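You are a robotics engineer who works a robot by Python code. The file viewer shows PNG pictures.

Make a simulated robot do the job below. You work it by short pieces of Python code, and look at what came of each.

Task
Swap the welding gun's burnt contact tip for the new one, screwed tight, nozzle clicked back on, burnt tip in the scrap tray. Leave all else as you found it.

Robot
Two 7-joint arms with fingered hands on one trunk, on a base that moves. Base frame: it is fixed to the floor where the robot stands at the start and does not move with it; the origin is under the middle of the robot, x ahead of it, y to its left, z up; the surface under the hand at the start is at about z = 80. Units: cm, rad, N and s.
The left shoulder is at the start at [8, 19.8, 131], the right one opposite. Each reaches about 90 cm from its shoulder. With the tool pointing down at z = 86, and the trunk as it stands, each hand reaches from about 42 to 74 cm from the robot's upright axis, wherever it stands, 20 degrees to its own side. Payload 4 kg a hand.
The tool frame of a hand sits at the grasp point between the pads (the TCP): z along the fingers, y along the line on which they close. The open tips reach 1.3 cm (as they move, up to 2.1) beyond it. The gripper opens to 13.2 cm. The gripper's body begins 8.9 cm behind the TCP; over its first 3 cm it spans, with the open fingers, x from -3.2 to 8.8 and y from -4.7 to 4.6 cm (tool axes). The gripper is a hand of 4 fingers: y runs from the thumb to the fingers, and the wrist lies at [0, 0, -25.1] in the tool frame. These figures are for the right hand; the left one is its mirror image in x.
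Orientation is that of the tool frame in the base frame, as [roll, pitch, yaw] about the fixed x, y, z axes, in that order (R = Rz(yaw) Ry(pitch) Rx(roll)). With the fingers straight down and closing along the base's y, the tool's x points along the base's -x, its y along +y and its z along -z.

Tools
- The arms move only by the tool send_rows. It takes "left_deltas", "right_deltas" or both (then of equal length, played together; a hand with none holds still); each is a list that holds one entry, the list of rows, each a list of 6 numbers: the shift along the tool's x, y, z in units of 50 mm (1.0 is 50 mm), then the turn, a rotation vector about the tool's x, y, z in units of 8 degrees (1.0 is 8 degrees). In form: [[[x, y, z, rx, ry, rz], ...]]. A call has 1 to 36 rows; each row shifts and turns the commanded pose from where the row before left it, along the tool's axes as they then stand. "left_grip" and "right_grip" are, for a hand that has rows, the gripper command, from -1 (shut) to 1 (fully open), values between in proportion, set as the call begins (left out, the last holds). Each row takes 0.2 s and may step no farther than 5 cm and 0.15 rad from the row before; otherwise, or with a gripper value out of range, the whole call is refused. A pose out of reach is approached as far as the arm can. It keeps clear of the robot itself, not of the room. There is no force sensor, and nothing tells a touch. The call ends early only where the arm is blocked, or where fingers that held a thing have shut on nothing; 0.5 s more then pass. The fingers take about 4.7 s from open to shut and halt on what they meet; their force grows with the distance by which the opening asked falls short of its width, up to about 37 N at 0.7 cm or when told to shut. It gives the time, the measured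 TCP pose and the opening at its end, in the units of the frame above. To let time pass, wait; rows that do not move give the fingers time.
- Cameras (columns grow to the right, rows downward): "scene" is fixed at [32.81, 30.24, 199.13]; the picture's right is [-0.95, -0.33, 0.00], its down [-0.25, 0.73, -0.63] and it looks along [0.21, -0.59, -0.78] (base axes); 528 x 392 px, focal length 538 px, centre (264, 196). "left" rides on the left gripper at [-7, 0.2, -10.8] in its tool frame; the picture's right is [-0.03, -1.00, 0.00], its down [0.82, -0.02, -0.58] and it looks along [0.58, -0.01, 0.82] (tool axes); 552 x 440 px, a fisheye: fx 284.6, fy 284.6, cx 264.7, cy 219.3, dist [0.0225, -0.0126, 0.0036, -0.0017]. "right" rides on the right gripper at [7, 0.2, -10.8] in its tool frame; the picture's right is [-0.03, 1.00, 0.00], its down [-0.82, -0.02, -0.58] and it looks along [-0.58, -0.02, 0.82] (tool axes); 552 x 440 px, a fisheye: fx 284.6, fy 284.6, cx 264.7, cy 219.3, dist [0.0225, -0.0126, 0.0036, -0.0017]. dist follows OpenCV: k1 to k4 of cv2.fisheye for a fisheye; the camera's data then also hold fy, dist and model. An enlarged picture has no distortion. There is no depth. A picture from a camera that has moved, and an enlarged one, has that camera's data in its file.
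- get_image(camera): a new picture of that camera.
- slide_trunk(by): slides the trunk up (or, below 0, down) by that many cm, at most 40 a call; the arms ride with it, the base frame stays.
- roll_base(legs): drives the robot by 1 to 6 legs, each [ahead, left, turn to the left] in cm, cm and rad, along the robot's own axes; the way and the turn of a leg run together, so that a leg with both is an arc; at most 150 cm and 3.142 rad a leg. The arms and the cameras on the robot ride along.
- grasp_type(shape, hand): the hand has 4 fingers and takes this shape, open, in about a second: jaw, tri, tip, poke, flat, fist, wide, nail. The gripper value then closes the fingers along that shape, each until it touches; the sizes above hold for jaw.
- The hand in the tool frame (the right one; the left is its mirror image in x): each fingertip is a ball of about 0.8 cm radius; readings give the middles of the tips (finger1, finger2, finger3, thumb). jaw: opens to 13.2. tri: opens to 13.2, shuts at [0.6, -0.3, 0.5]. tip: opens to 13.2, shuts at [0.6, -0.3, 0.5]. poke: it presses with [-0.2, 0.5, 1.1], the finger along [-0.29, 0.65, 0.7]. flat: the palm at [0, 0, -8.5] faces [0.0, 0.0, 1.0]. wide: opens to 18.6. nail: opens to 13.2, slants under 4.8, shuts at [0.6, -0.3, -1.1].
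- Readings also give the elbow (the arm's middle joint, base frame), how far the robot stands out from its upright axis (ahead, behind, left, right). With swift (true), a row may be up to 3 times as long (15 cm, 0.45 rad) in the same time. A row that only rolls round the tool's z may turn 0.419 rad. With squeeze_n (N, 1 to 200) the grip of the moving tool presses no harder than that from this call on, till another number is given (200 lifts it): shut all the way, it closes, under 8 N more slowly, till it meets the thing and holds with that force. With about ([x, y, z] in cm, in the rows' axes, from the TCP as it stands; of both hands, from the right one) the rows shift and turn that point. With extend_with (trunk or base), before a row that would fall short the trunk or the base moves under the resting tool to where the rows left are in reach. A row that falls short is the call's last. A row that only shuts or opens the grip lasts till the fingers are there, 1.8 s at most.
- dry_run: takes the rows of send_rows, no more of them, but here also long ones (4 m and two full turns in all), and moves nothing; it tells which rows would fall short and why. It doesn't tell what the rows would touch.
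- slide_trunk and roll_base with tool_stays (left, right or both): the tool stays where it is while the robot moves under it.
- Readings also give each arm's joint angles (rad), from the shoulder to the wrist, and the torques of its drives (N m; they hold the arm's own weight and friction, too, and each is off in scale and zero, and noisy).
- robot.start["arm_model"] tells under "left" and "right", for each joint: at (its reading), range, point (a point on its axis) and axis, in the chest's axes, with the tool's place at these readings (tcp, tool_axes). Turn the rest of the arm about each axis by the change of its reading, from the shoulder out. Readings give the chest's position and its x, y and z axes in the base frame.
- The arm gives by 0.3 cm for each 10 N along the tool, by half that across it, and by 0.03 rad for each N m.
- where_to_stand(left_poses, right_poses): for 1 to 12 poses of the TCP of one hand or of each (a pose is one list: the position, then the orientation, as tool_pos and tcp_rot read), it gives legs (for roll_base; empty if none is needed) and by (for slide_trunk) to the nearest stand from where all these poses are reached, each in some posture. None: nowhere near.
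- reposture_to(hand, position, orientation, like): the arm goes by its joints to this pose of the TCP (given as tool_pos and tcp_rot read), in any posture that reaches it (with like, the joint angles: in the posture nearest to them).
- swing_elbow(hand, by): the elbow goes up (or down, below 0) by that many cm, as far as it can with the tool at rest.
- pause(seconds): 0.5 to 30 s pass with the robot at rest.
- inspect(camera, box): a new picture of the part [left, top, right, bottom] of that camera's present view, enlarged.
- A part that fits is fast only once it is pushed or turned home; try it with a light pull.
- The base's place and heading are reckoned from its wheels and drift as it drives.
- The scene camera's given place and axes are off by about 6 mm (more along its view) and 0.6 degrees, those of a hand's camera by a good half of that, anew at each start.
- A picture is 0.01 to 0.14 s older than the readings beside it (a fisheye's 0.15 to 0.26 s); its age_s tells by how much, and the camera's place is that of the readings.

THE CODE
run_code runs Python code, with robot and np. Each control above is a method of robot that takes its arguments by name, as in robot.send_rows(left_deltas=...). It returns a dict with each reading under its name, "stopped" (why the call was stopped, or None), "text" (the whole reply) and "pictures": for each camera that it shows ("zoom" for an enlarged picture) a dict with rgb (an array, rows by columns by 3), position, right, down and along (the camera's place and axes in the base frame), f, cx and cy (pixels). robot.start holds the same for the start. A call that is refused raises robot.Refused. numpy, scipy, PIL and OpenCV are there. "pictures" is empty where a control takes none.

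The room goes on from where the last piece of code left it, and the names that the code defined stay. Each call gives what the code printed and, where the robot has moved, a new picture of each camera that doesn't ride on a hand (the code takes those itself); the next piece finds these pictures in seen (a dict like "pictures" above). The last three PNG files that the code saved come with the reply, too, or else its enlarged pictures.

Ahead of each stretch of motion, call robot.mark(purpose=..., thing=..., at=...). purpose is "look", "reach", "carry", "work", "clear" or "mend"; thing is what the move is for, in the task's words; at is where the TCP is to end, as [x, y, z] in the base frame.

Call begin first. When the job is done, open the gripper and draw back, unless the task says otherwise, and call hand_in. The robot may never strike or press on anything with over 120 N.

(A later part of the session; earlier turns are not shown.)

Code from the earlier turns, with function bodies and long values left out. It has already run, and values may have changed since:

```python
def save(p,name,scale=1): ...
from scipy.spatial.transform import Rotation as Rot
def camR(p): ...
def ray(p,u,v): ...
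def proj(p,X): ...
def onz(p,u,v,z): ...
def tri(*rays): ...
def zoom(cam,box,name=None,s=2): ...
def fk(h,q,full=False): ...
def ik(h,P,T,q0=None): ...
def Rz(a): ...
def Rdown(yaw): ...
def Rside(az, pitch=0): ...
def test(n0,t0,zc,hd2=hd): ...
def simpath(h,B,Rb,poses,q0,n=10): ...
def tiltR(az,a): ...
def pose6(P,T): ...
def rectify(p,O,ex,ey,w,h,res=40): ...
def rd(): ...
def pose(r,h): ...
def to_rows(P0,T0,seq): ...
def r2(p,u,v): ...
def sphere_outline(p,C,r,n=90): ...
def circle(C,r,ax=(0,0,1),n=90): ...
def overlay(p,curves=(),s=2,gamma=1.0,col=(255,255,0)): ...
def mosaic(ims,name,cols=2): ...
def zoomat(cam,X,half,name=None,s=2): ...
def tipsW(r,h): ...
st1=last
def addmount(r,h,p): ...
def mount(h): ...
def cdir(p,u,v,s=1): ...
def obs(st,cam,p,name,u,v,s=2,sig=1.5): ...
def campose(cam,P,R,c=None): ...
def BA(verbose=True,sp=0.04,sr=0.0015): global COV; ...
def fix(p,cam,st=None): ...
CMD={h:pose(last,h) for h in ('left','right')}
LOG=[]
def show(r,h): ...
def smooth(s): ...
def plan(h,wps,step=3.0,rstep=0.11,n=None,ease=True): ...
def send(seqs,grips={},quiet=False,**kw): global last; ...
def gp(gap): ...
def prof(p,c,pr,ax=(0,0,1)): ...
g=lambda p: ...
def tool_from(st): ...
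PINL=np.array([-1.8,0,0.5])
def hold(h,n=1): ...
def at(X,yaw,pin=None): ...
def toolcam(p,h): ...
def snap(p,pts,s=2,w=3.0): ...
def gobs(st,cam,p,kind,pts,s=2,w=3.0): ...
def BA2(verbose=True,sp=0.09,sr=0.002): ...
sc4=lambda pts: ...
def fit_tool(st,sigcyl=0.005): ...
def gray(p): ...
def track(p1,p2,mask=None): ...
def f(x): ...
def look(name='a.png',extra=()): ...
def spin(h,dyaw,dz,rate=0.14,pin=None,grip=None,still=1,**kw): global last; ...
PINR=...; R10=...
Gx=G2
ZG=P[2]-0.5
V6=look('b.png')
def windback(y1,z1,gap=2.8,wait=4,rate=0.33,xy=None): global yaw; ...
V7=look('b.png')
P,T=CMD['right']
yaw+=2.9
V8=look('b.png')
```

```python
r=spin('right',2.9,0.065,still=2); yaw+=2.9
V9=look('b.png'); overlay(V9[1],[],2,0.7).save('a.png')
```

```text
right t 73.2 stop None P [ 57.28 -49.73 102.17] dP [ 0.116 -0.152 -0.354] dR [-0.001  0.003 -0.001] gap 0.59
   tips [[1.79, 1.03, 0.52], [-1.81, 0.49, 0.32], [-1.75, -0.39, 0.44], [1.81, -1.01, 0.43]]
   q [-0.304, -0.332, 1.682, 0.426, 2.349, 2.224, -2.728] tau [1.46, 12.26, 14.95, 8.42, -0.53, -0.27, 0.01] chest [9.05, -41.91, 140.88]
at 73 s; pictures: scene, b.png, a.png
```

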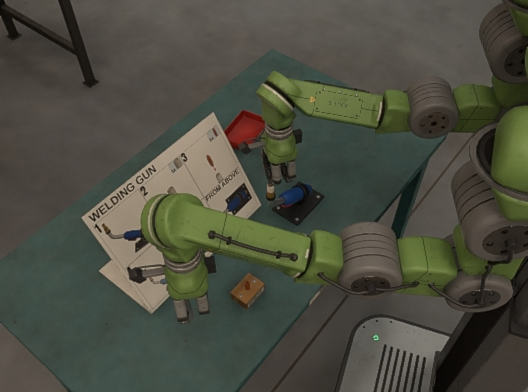

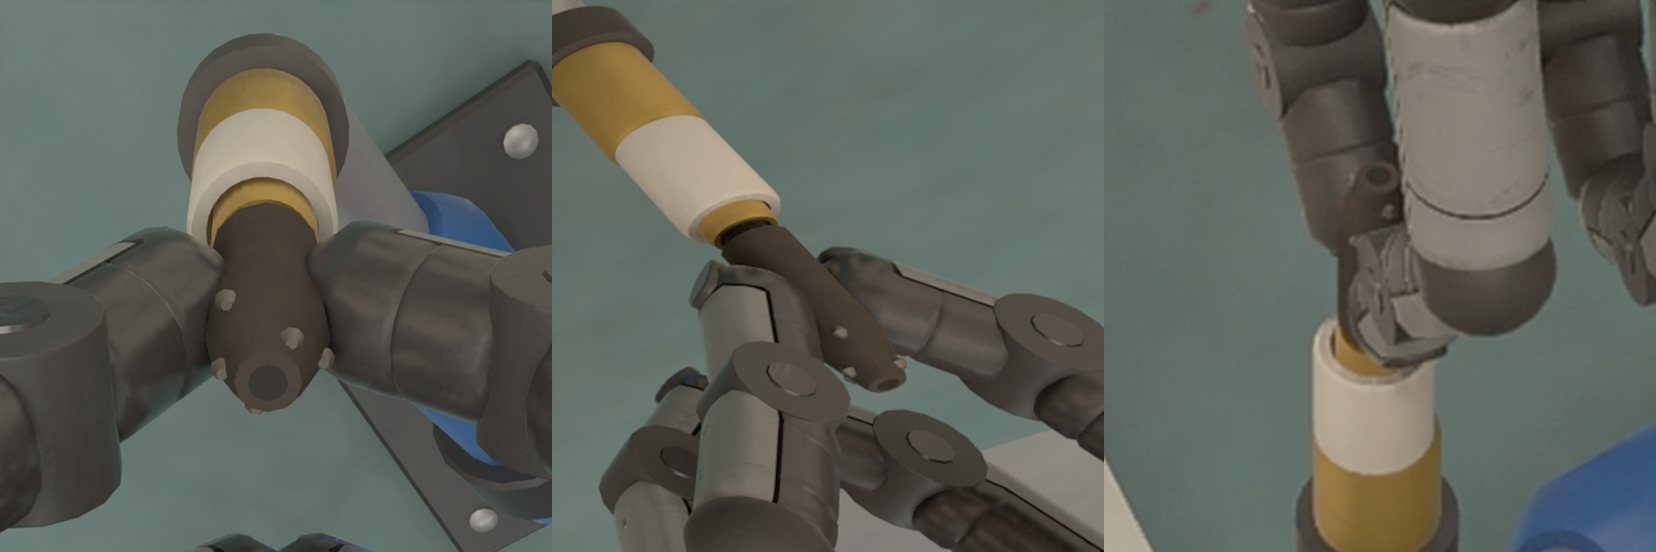

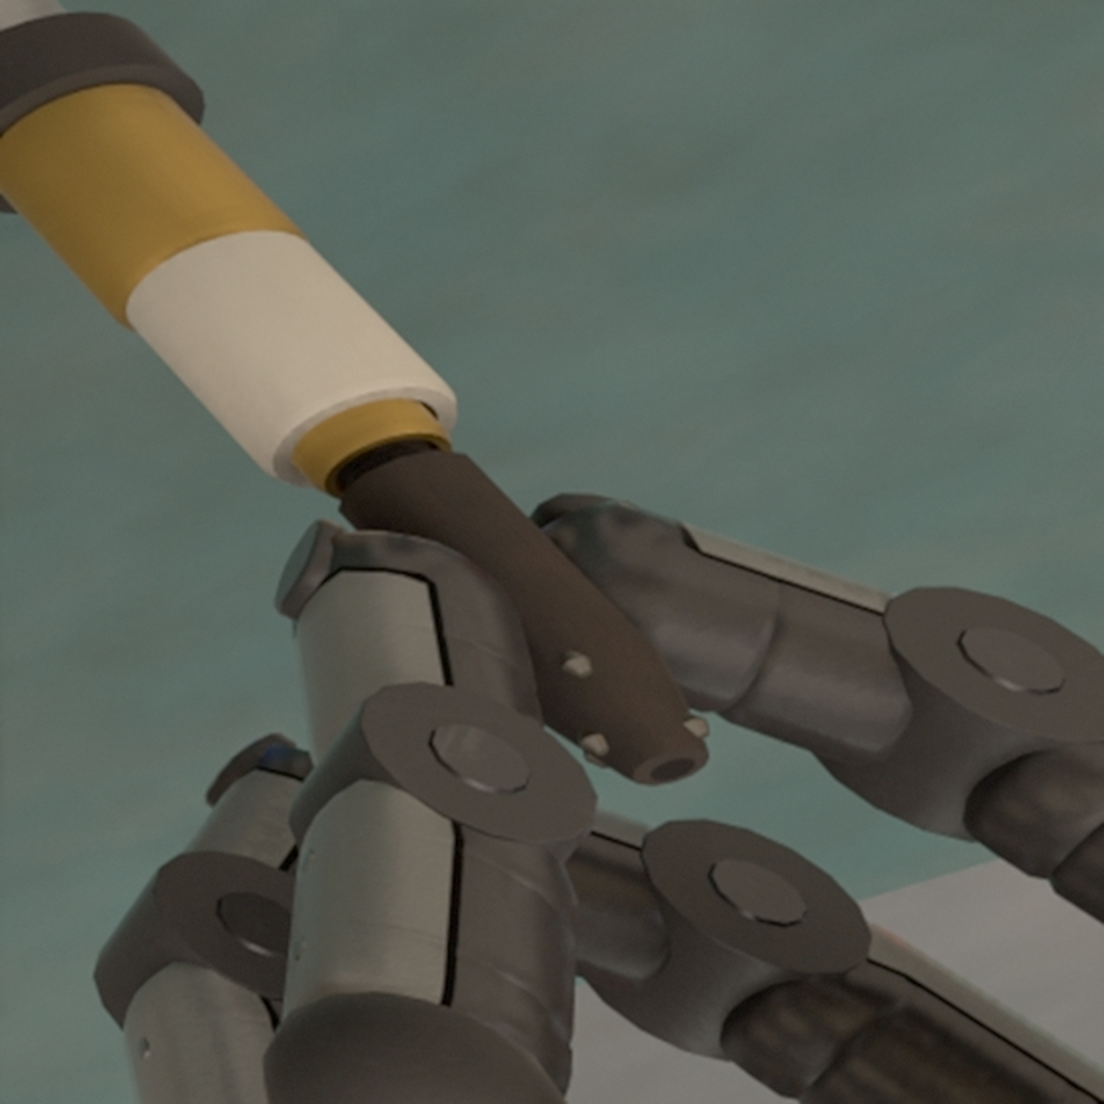

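```python
r=windback(-2.0,ZG+0.25)
V10=look('a.png')
r=send({'right':hold('right',1)},{'right':-1})
r=spin('right',1.6,0.035+0.15,still=2); yaw+=1.6
V11=look('b.png'); overlay(V11[1],[],2,0.7).save('c.png')
```

```text
right t 79.8 stop None P [ 57.86 -50.21 102.12] dP [ 0.021 -0.097 -0.244] dR [-0.001  0.001 -0.002] gap 2.75
   tips [[1.75, 2.2, 0.52], [-1.78, 2.22, 0.52], [-1.81, -2.23, 0.52], [1.91, -2.23, 0.61]]
   q [-0.284, -0.058, 0.922, 1.199, 1.845, 2.862, 2.55] tau [0.09, 11.57, 11.72, 6.49, -0.06, 0.1, -0.08] chest [8.98, -42.11, 140.95]
right t 82.9 stop None P [ 57.86 -50.17 102.08] dP [ 0.021 -0.057 -0.284] dR [-0.001  0.003 -0.002] gap 0.71
   tips [[1.8, 0.98, 0.33], [-1.77, 0.4, 0.42], [-1.72, -0.49, 0.32], [1.94, -0.99, 0.44]]
   q [-0.288, -0.058, 0.925, 1.196, 1.841, 2.864, 2.55] tau [-0.28, 13.92, 14.6, 8.35, 0.11, 0.18, -0.09] chest [9.03, -42.08, 141.02]
right t 86.4 stop None P [ 60.38 -49.19 102.15] dP [ 0.134 -0.013 -0.399] dR [ 0.001 -0.004 -0.006] gap 0.7
   tips [[1.8, 0.98, 0.33], [-1.77, 0.4, 0.42], [-1.72, -0.49, 0.32], [1.83, -1.02, 0.31]]
   q [-0.291, -0.056, 1.115, 0.892, 2.138, 2.527, 1.255] tau [0.04, 15.78, 16.46, 9.25, -0.03, 0.33, -0.09] chest [9.12, -41.99, 141.55]
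at 86 s; pictures: scene, a.png, b.png, c.png
```

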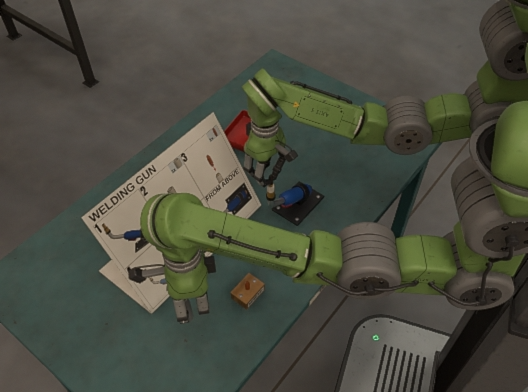

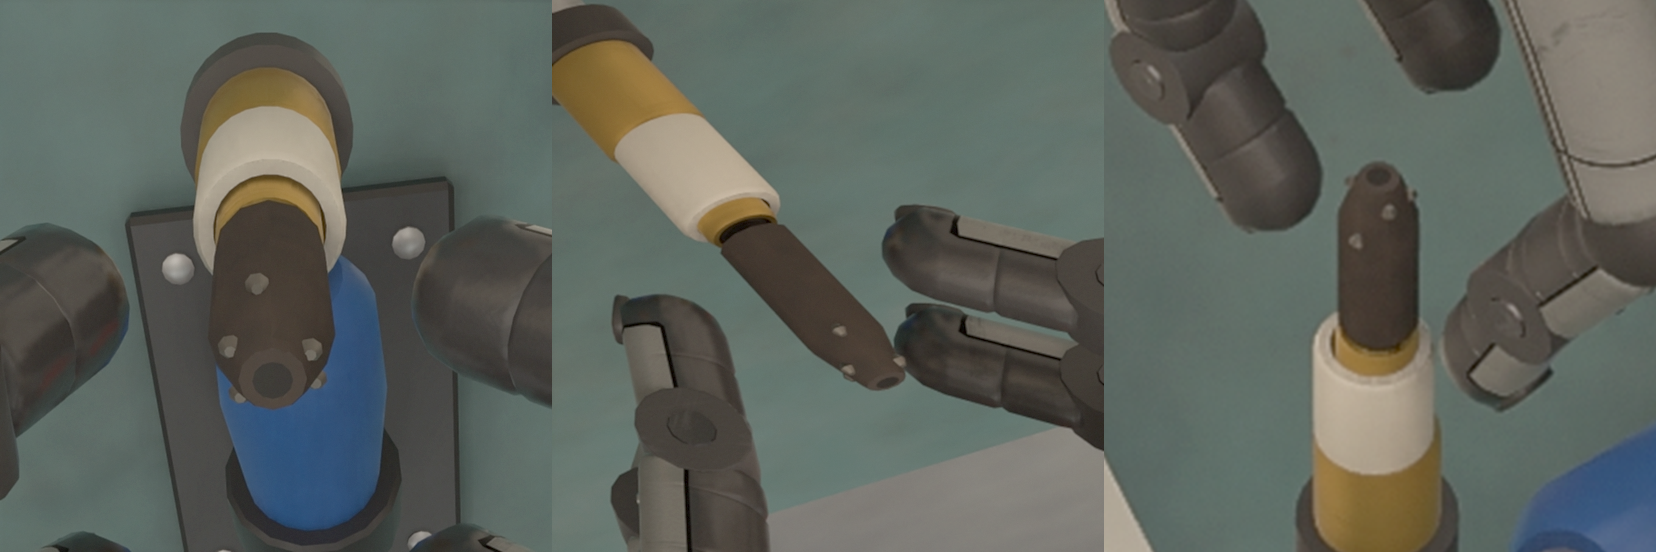

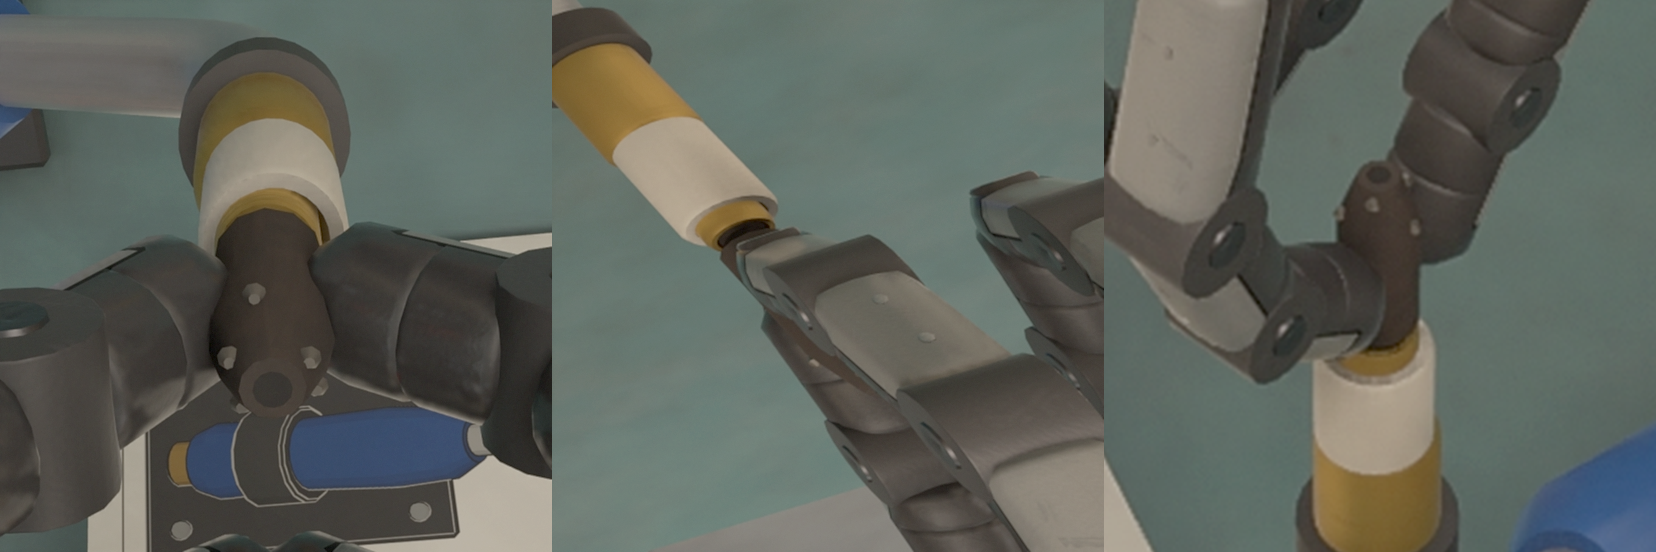

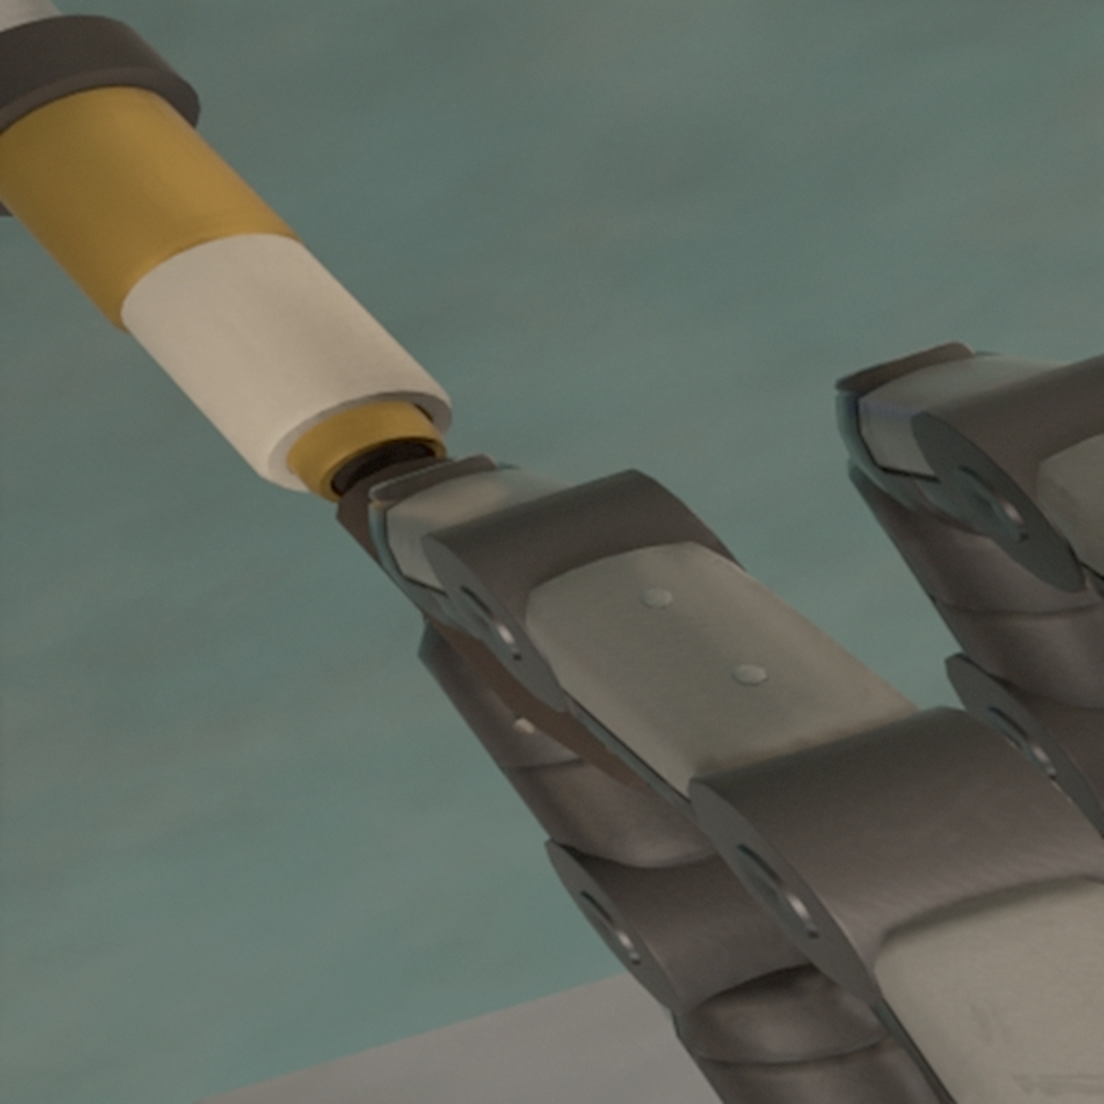

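```python
r=spin('right',4.2,0.09,still=2); yaw+=4.2
V12=look('b.png'); overlay(V12[1],[],2,0.7).save('c.png')
```

```text
right t 93.5 stop None P [ 57.21 -49.62 102.34] dP [ 0.046 -0.042 -0.299] dR [-0.005  0.005 -0.003] gap 0.68
   tips [[1.8, 0.98, 0.33], [-1.77, 0.4, 0.42], [-1.72, -0.49, 0.32], [1.93, -0.97, 0.38]]
   q [-0.305, -0.332, 1.681, 0.417, 2.356, 2.213, -2.716] tau [-0.52, 14.39, 17.32, 9.54, 0.32, 0.0, -0.03] chest [9.03, -41.97, 141.21]
at 93 s; pictures: scene, b.png, c.png
```

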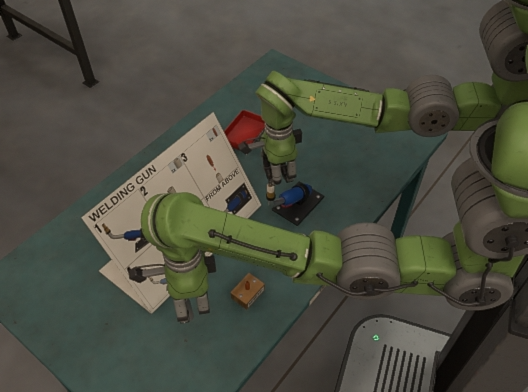

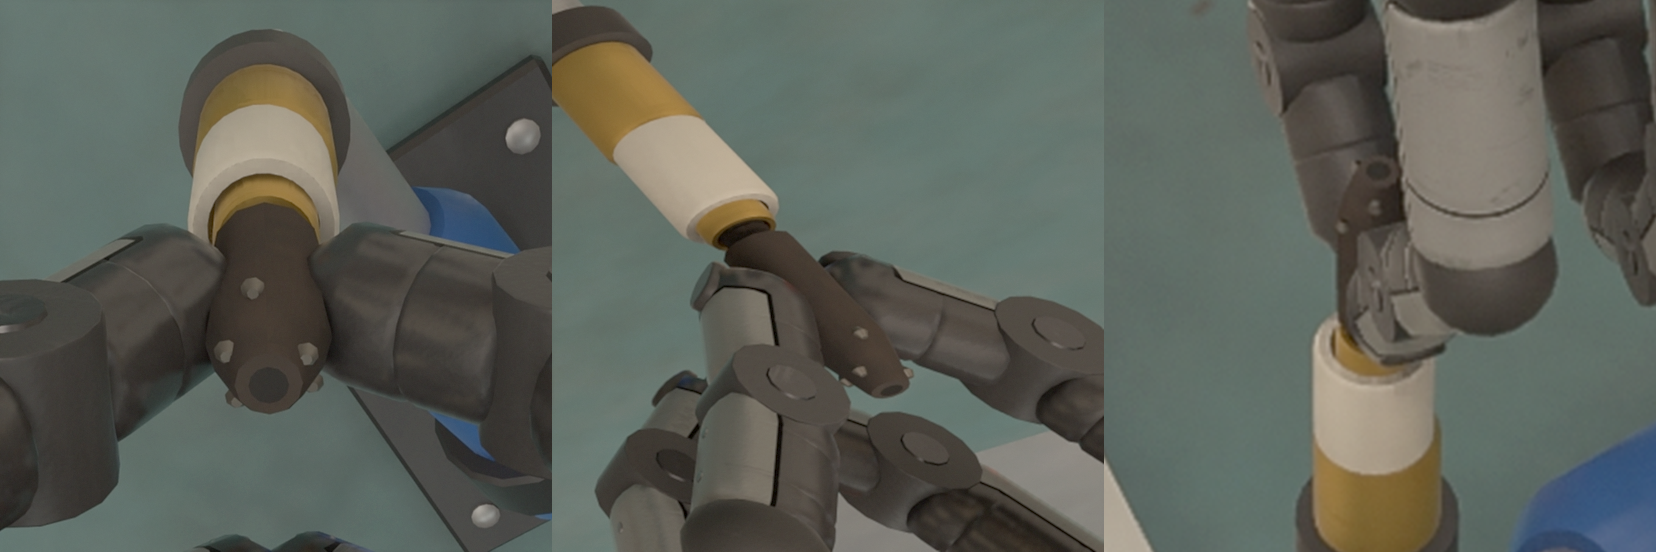

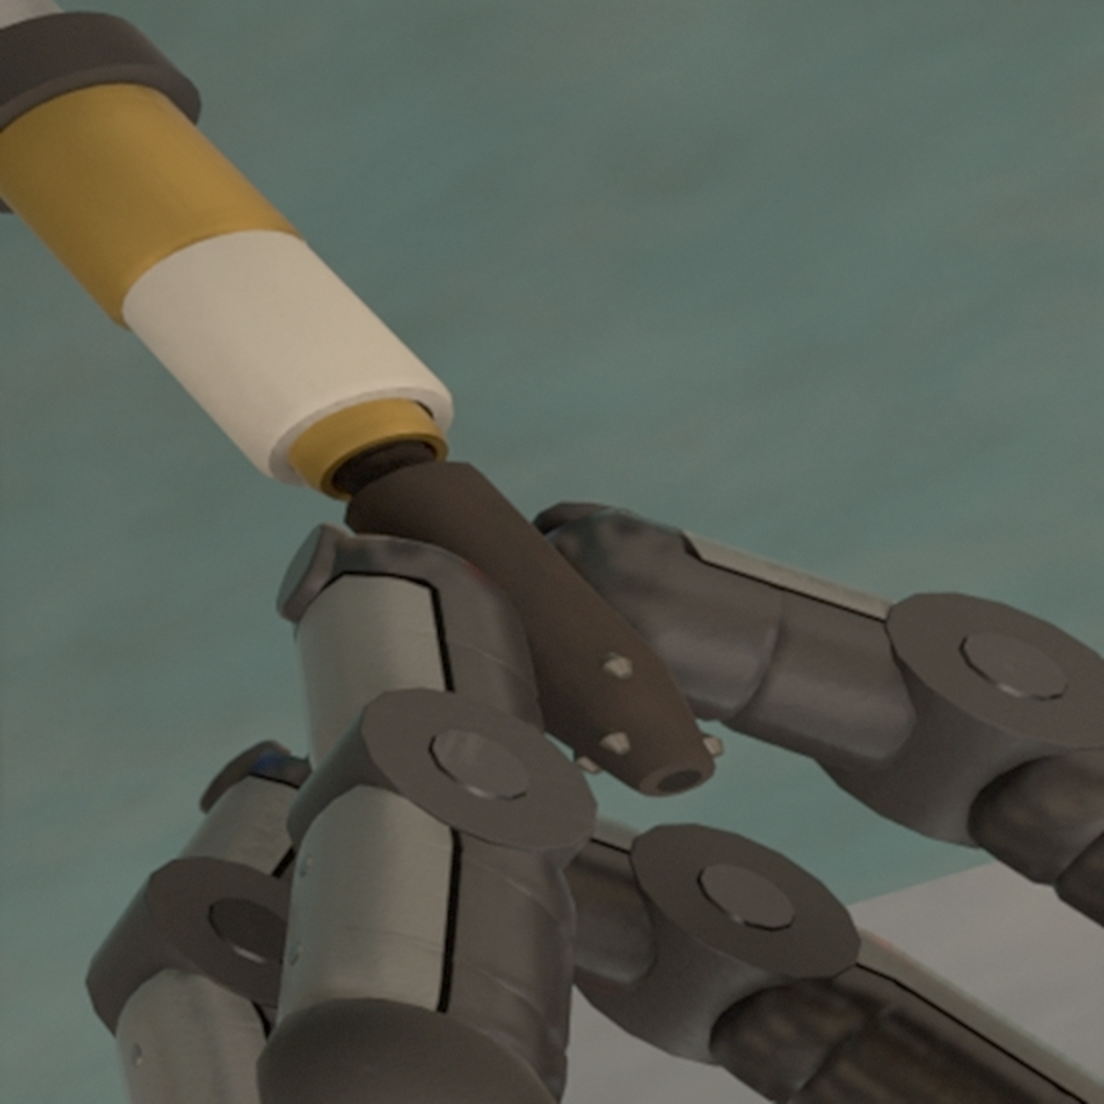

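```python
r=windback(-2.0,ZG+0.42)
V13=look('a.png')
r=send({'right':hold('right',1)},{'right':-1})
r=spin('right',2.2,0.045+0.1,still=1); yaw+=2.2
if r['right_joint torques'][2]>14:
    r=spin('right',3.6,0.075,still=2); yaw+=3.6
V14=look('b.png'); overlay(V14[1],[],2,0.7).save('c.png'); print(yaw)
```

```text
right t 100.3 stop None P [ 57.95 -50.26 102.36] dP [ 0.111 -0.147 -0.174] dR [ 0.     0.008 -0.005] gap 2.77
   tips [[1.75, 2.21, 0.44], [-1.75, 2.21, 0.51], [-1.78, -2.26, 0.48], [1.94, -2.02, 0.41]]
   q [-0.284, -0.045, 0.906, 1.201, 1.833, 2.878, 2.538] tau [0.49, 11.25, 11.38, 6.01, -0.04, 0.11, -0.05] chest [9.02, -42.11, 141.4]
right t 102.3 stop None P [ 57.78 -50.2  102.22] dP [-0.059 -0.087 -0.314] dR [ 0.002  0.005 -0.004] gap 0.58
   tips [[1.84, 1.05, 0.35], [-1.8, 0.43, 0.28], [-1.81, -0.43, 0.41], [1.76, -0.99, 0.44]]
   q [-0.284, -0.051, 0.897, 1.216, 1.836, 2.873, 2.543] tau [-0.4, 13.15, 13.45, 6.86, 0.27, 0.22, -0.05] chest [9.03, -42.14, 141.4]
right t 106.4 stop None P [ 60.63 -48.2  102.33] dP [ 0.278 -0.081 -0.349] dR [ 0.002 -0.005  0.002] gap 0.52
   tips [[1.76, 1.03, 0.43], [-1.8, 0.43, 0.28], [-1.81, -0.43, 0.41], [1.9, -1.0, 0.4]]
   q [-0.314, -0.047, 1.148, 0.831, 2.168, 2.487, 0.7] tau [-0.26, 11.58, 12.84, 6.22, 0.19, 1.0, -0.02] chest [9.12, -41.97, 141.46]
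0.20000000000000018
at 106 s; pictures: scene, a.png, b.png, c.png
```

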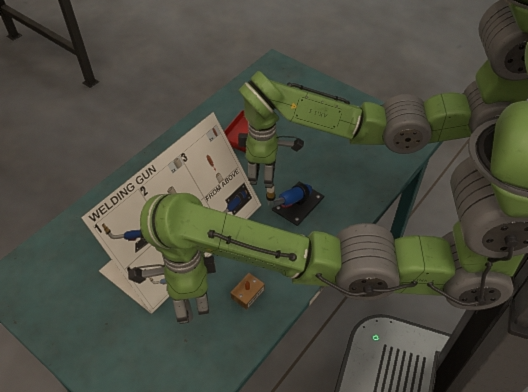

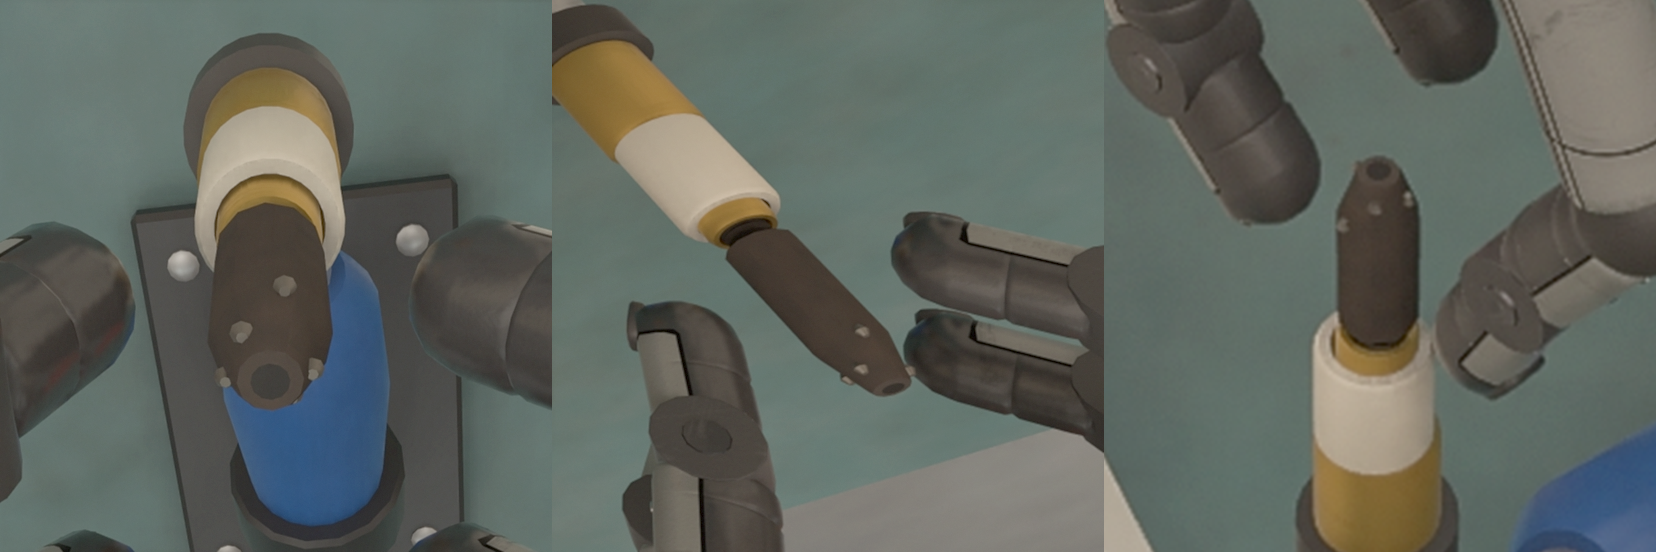

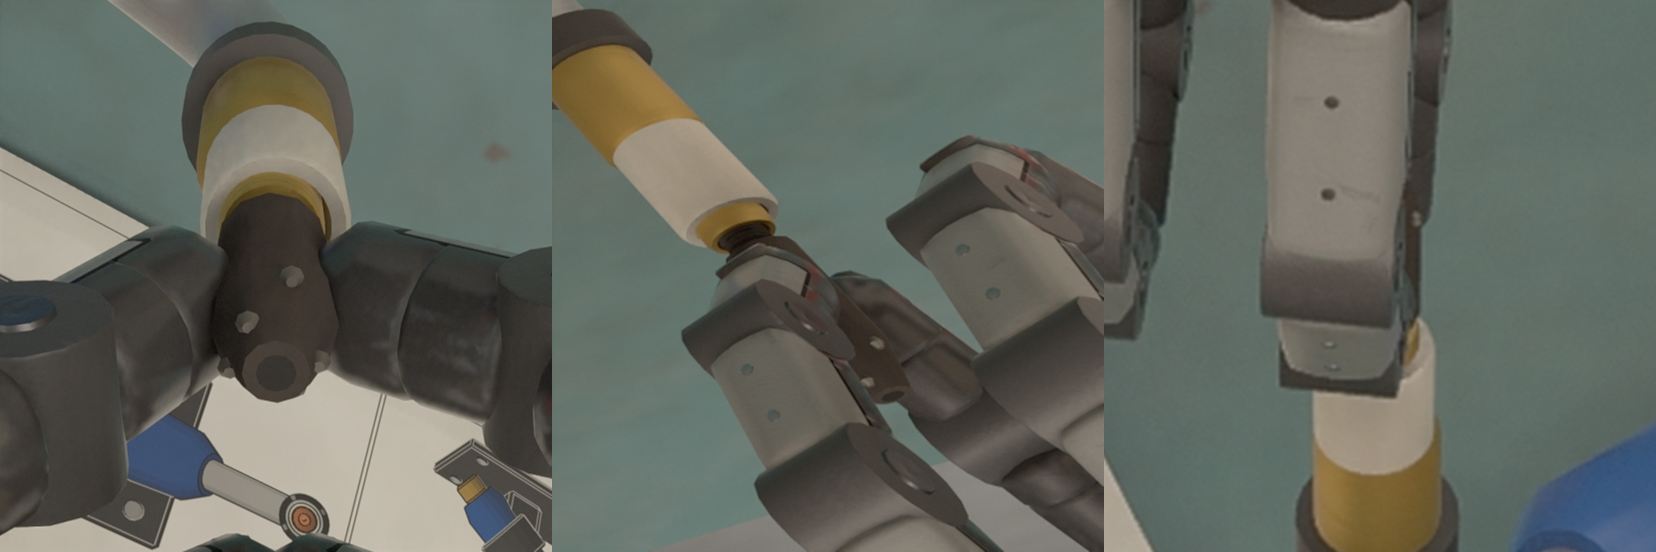

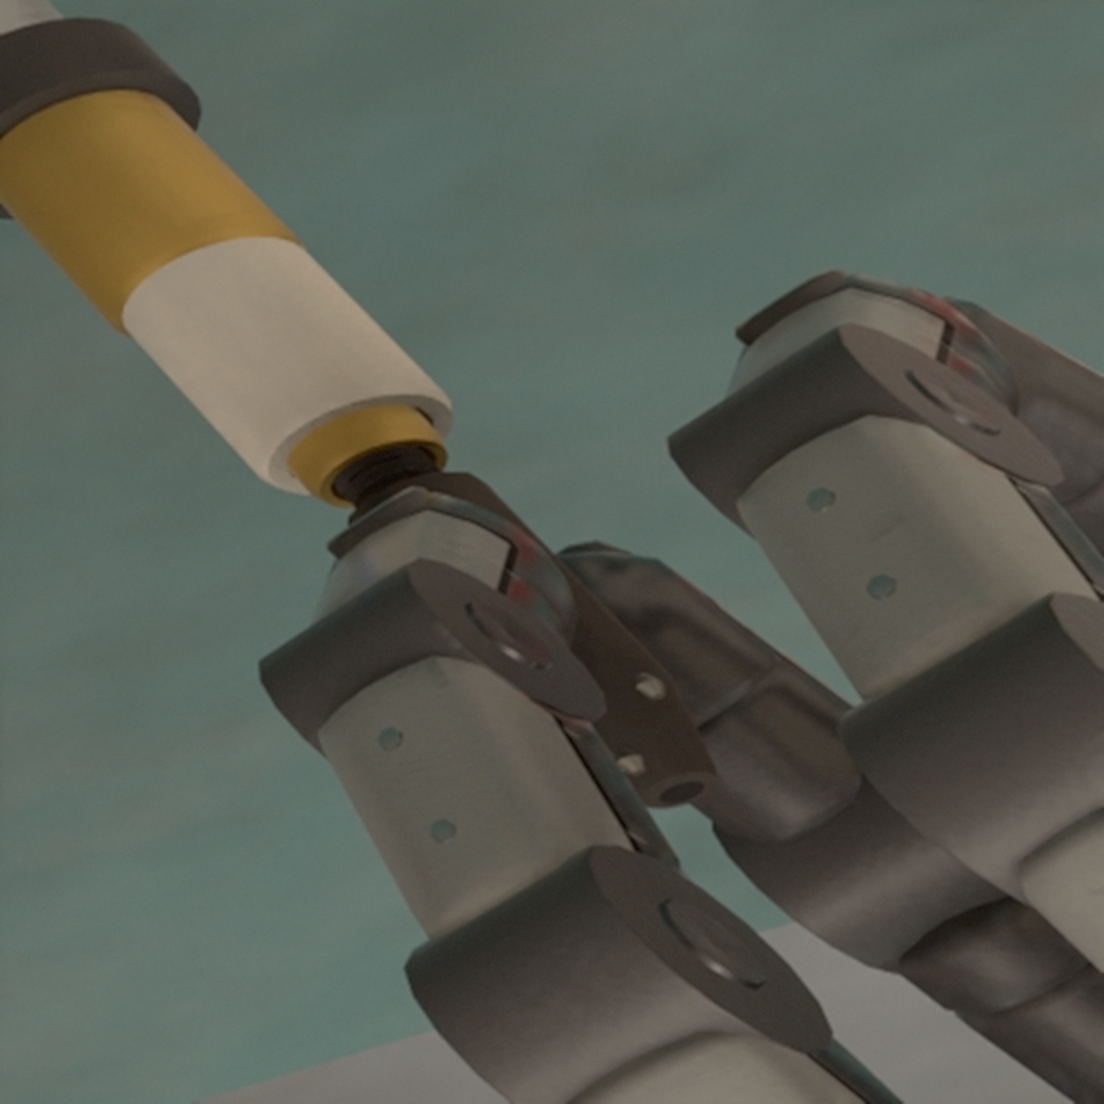

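```python
def jac(h,q,pin=np.zeros(3)):
    q=np.array(q,float); P,T=fk(h,q); J=np.zeros((6,7))
    for i in range(7):
        d=q.copy(); d[i]+=1e-5; P2,T2=fk(h,d); J[:3,i]=(P2+T2@pin-P-T@pin)/1e-5; J[3:,i]=Rot.from_matrix(T2@T.T).as_rotvec()/1e-5
    return J
def gfeat(h,q):
    q=np.array(q,float)
    def z(q):
        P,T,p=fk(h,q,True); return np.r_[p[2,2],p[3,2],p[5,2],P[2]]
    z0=z(q); return np.array([(z(q+1e-5*np.eye(7)[i])-z0)/1e-5/100 for i in range(7)])
GM={}
def fitg(h,rs):
    A=np.vstack([np.c_[gfeat(h,r[h+'_joint angles']),np.eye(7)] for r in rs]); b=np.concatenate([r[h+'_joint torques'] for r in rs])
    A=np.vstack([A,np.c_[np.zeros((7,4)),np.eye(7)]]); b=np.r_[b,np.zeros(7)]
    GM[h]=np.linalg.lstsq(A,b,rcond=None)[0]; print(h,len(rs),GM[h],(A@GM[h]-b)[:-7].reshape(-1,7).std(0))
def force(h,r,pin=None):
    q=r[h+'_joint angles']; t=np.array(r[h+'_joint torques'])-np.c_[gfeat(h,q),np.eye(7)]@GM[h]
    J=jac(h,q,(PINR if h=='right' else PINL) if pin is None else pin); A=np.c_[J[:3].T/100,J[5]]; w=1/np.array([.35,.4,.35,.3,.08,.08,.07])
    return np.linalg.lstsq(A*w[:,None],t*w,rcond=None)[0]   # force and z torque exerted BY the hand
fitg('right',[robot.start,st1]+[r for h,c,r in LOG if r['right_finger_gap']>2])
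fitg('left',[robot.start,st1]+[r for i,(h,c,r) in enumerate(LOG) if i not in (2,3)][:12])
for h,c,r in LOG:
    if h=='right': print(r['time_s'],r['right_finger_gap'],force(h,r),pose(r,h)[0]-c[0])
```

```text
right 14 [ 39.25   16.597 -75.753  97.483   0.146   0.221  -0.308   0.073  -0.041   0.043  -0.069] [0.259 0.297 0.296 0.275 0.069 0.053 0.036]
left 14 [  35.541    4.6    138.853 -112.4     -0.139    0.623   -0.626    0.019    0.055   -0.031    0.073] [0.17  0.329 0.23  0.213 0.066 0.078 0.046]
24.3 2.82 [ 2.136  1.321 -1.433 -0.002] [-0.056  0.174  0.21 ]
25.8 2.17 [ 1.21   0.801 -0.067 -0.023] [-0.066  0.048  0.095]
28.2 0.33 [-1.896 -0.793  0.027  0.027] [ 0.055 -0.111 -0.088]
31.3 0.19 [-1.312 -1.473  0.722 -0.102] [ 0.014 -0.07   0.062]
31.5 0.19 [-1.285 -0.691  0.681 -0.05 ] [ 0.024 -0.06   0.062]
36.9 2.29 [-0.963 -0.334  0.538  0.003] [ 0.023 -0.08  -0.008]
40.4 0.51 [2.002 0.968 2.926 0.077] [-0.149 -0.017 -0.144]
43.5 0.5 [-2.398  2.045  5.401 -0.036] [ 0.066 -0.029 -0.034]
51.0 0.5 [ 4.118  1.742  1.479 -0.034] [-0.117  0.116 -0.054]
52.7 0.5 [ 3.282  1.958  7.179 -0.066] [-0.174 -0.042 -0.384]
59.3 2.93 [-0.435 -0.362  0.322  0.059] [ 0.131  0.073 -0.074]
62.8 0.6 [ 0.172  0.235  2.169 -0.041] [-0.039 -0.097 -0.154]
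67.9 0.61 [-3.153 -2.97   5.804 -0.048] [ 0.164  0.126 -0.359]
73.2 0.59 [ 0.877 -1.643  4.979 -0.074] [ 0.116 -0.152 -0.354]
79.8 2.75 [-1.096 -0.253  0.718 -0.015] [ 0.021 -0.097 -0.244]
82.9 0.71 [-1.454  0.135  6.896  0.01 ] [ 0.021 -0.057 -0.284]
86.4 0.7 [-2.575 -1.146 10.012 -0.014] [ 0.134 -0.013 -0.399]
93.5 0.68 [ 1.397  2.073  8.556 -0.062] [ 0.046 -0.042 -0.299]
100.3 2.77 [-0.772 -0.404 -0.221 -0.034] [ 0.111 -0.147 -0.174]
102.3 0.58 [ 1.534  1.766  2.142 -0.001] [-0.059 -0.087 -0.314]
106.4 0.52 [-6.738 -1.061  3.201 -0.043] [ 0.278 -0.081 -0.349]
at 106 s; pictures: none, as the robot has not moved
```

```python
r=spin('right',3.6,0.075+0.1,still=2); yaw+=3.6; print(force('right',r))
V15=look('b.png'); overlay(V15[1],[],2,0.7).save('c.png')
```

```text
right t 112.7 stop None P [ 57.03 -49.64 102.47] dP [-0.134 -0.062 -0.384] dR [0.    0.01  0.003] gap 0.51
   tips [[1.83, 1.06, 0.34], [-1.8, 0.43, 0.28], [-1.81, -0.43, 0.41], [1.9, -1.0, 0.4]]
   q [-0.302, -0.298, 1.525, 0.613, 2.274, 2.346, -2.808] tau [-0.29, 14.67, 17.05, 9.54, 0.33, -0.42, -0.09] chest [9.08, -42.08, 141.3]
[4.857 2.607 6.567 0.032]
at 113 s; pictures: scene, b.png, c.png
```

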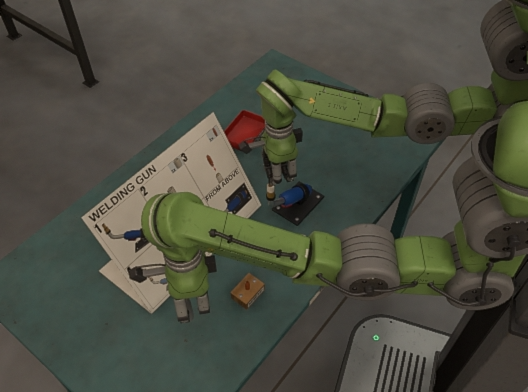

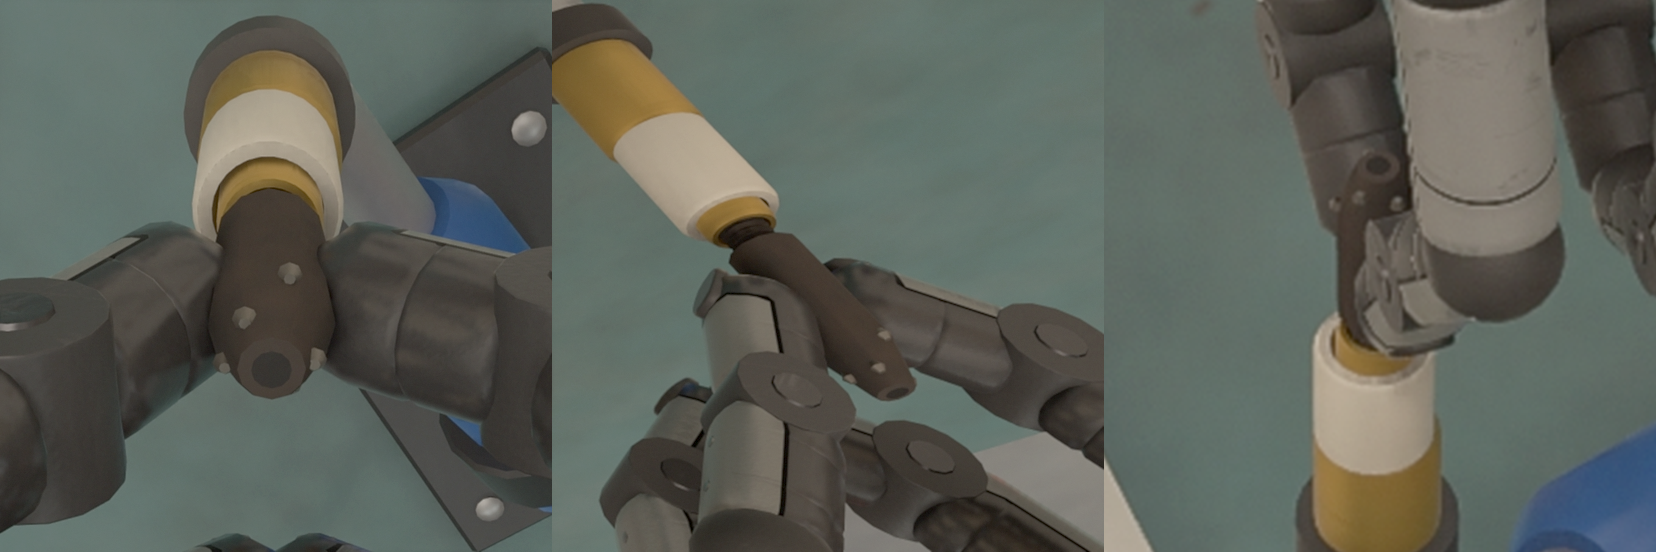

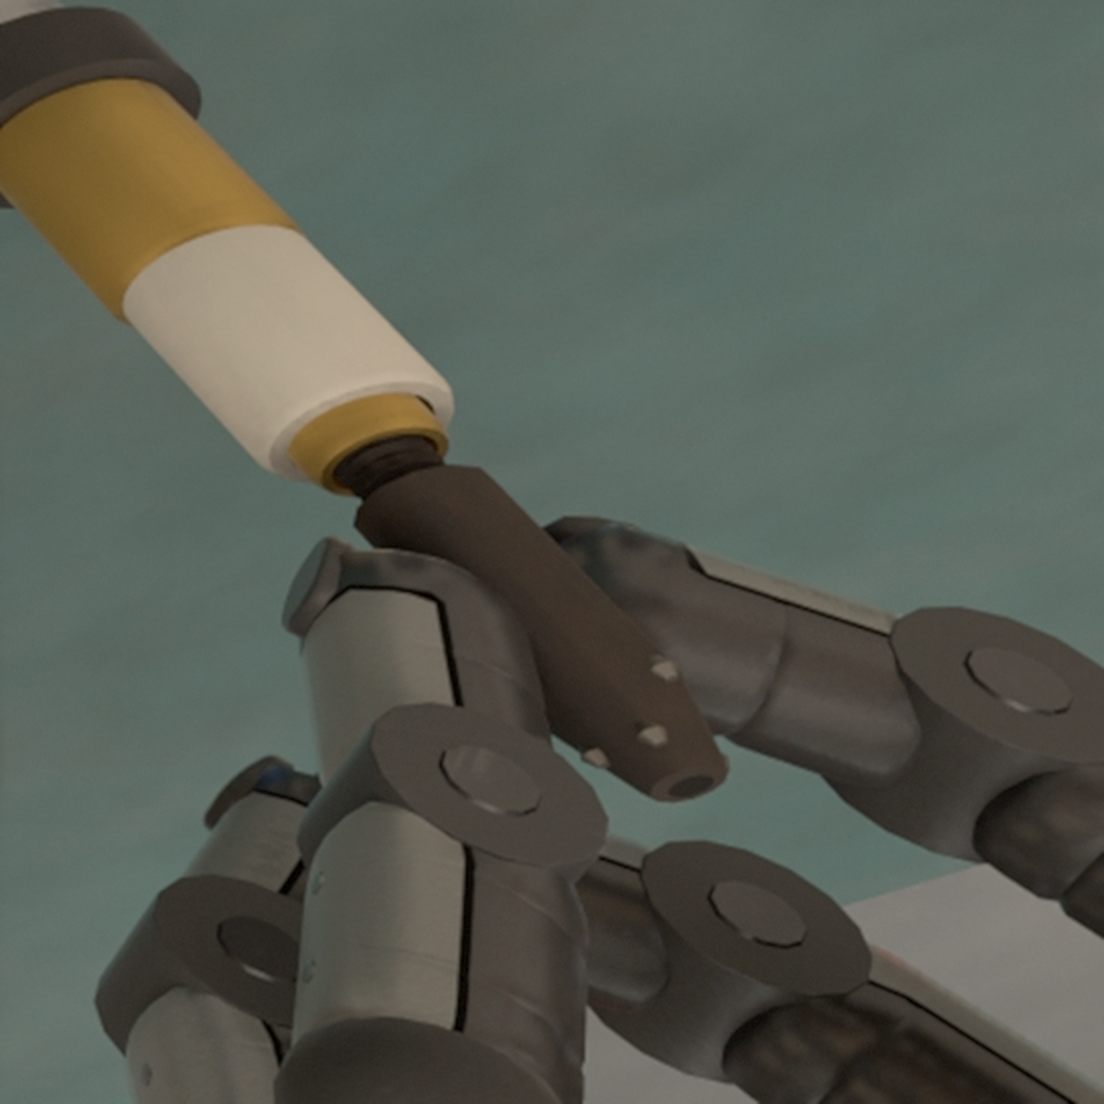

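```python
PINR=np.array([1.73,0,0.5])
r=windback(-2.0,ZG+0.55)
V16=look('a.png')
r=send({'right':hold('right',1)},{'right':-1}); print(force('right',r))
r=spin('right',2.6,0.05+0.2,still=2); yaw+=2.6; F=force('right',r); print(F)
if F[2]>3:
    r=spin('right',3.2,0.065,still=2); yaw+=3.2; print(force('right',r))
V17=look('b.png'); overlay(V17[1],[],2,0.7).save('c.png'); print(yaw)
```

```text
right t 118.6 stop None P [ 57.77 -50.11 102.57] dP [-0.098 -0.06  -0.094] dR [ 0.002 -0.002 -0.006] gap 2.7
   tips [[1.75, 2.16, 0.65], [-1.84, 2.29, 0.49], [-1.79, -2.18, 0.43], [1.95, -2.25, 0.6]]
   q [-0.286, -0.052, 0.906, 1.208, 1.859, 2.848, 2.571] tau [0.11, 11.38, 11.99, 5.84, -0.02, 0.06, -0.11] chest [8.9, -42.03, 141.79]
right t 120.5 stop None P [ 57.79 -50.   102.51] dP [-0.078  0.05  -0.154] dR [ 0.     0.003 -0.004] gap 0.45
   tips [[1.73, 1.12, 0.55], [-1.84, 0.38, 0.36], [-1.84, -0.49, 0.3], [1.81, -0.89, 0.36]]
   q [-0.288, -0.052, 0.902, 1.21, 1.861, 2.847, 2.573] tau [1.0, 13.41, 12.87, 7.41, -0.26, -0.26, 0.0] chest [8.92, -41.99, 141.78]
[ 2.244 -0.429  1.944 -0.039]
right t 125.4 stop None P [ 60.16 -47.45 102.74] dP [ 0.145  0.05  -0.174] dR [-0.001  0.003 -0.006] gap 0.45
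   tips [[1.76, 1.11, 0.4], [-1.84, 0.38, 0.36], [-1.84, -0.49, 0.3], [1.9, -0.89, 0.39]]
   q [-0.328, -0.066, 1.223, 0.745, 2.199, 2.445, 0.354] tau [0.79, 12.55, 12.32, 6.54, 0.0, 0.1, 0.0] chest [8.9, -42.02, 141.79]
[-0.036  0.214 -0.327 -0.085]
0.6000000000000001
at 125 s; pictures: scene, a.png, b.png, c.png
```

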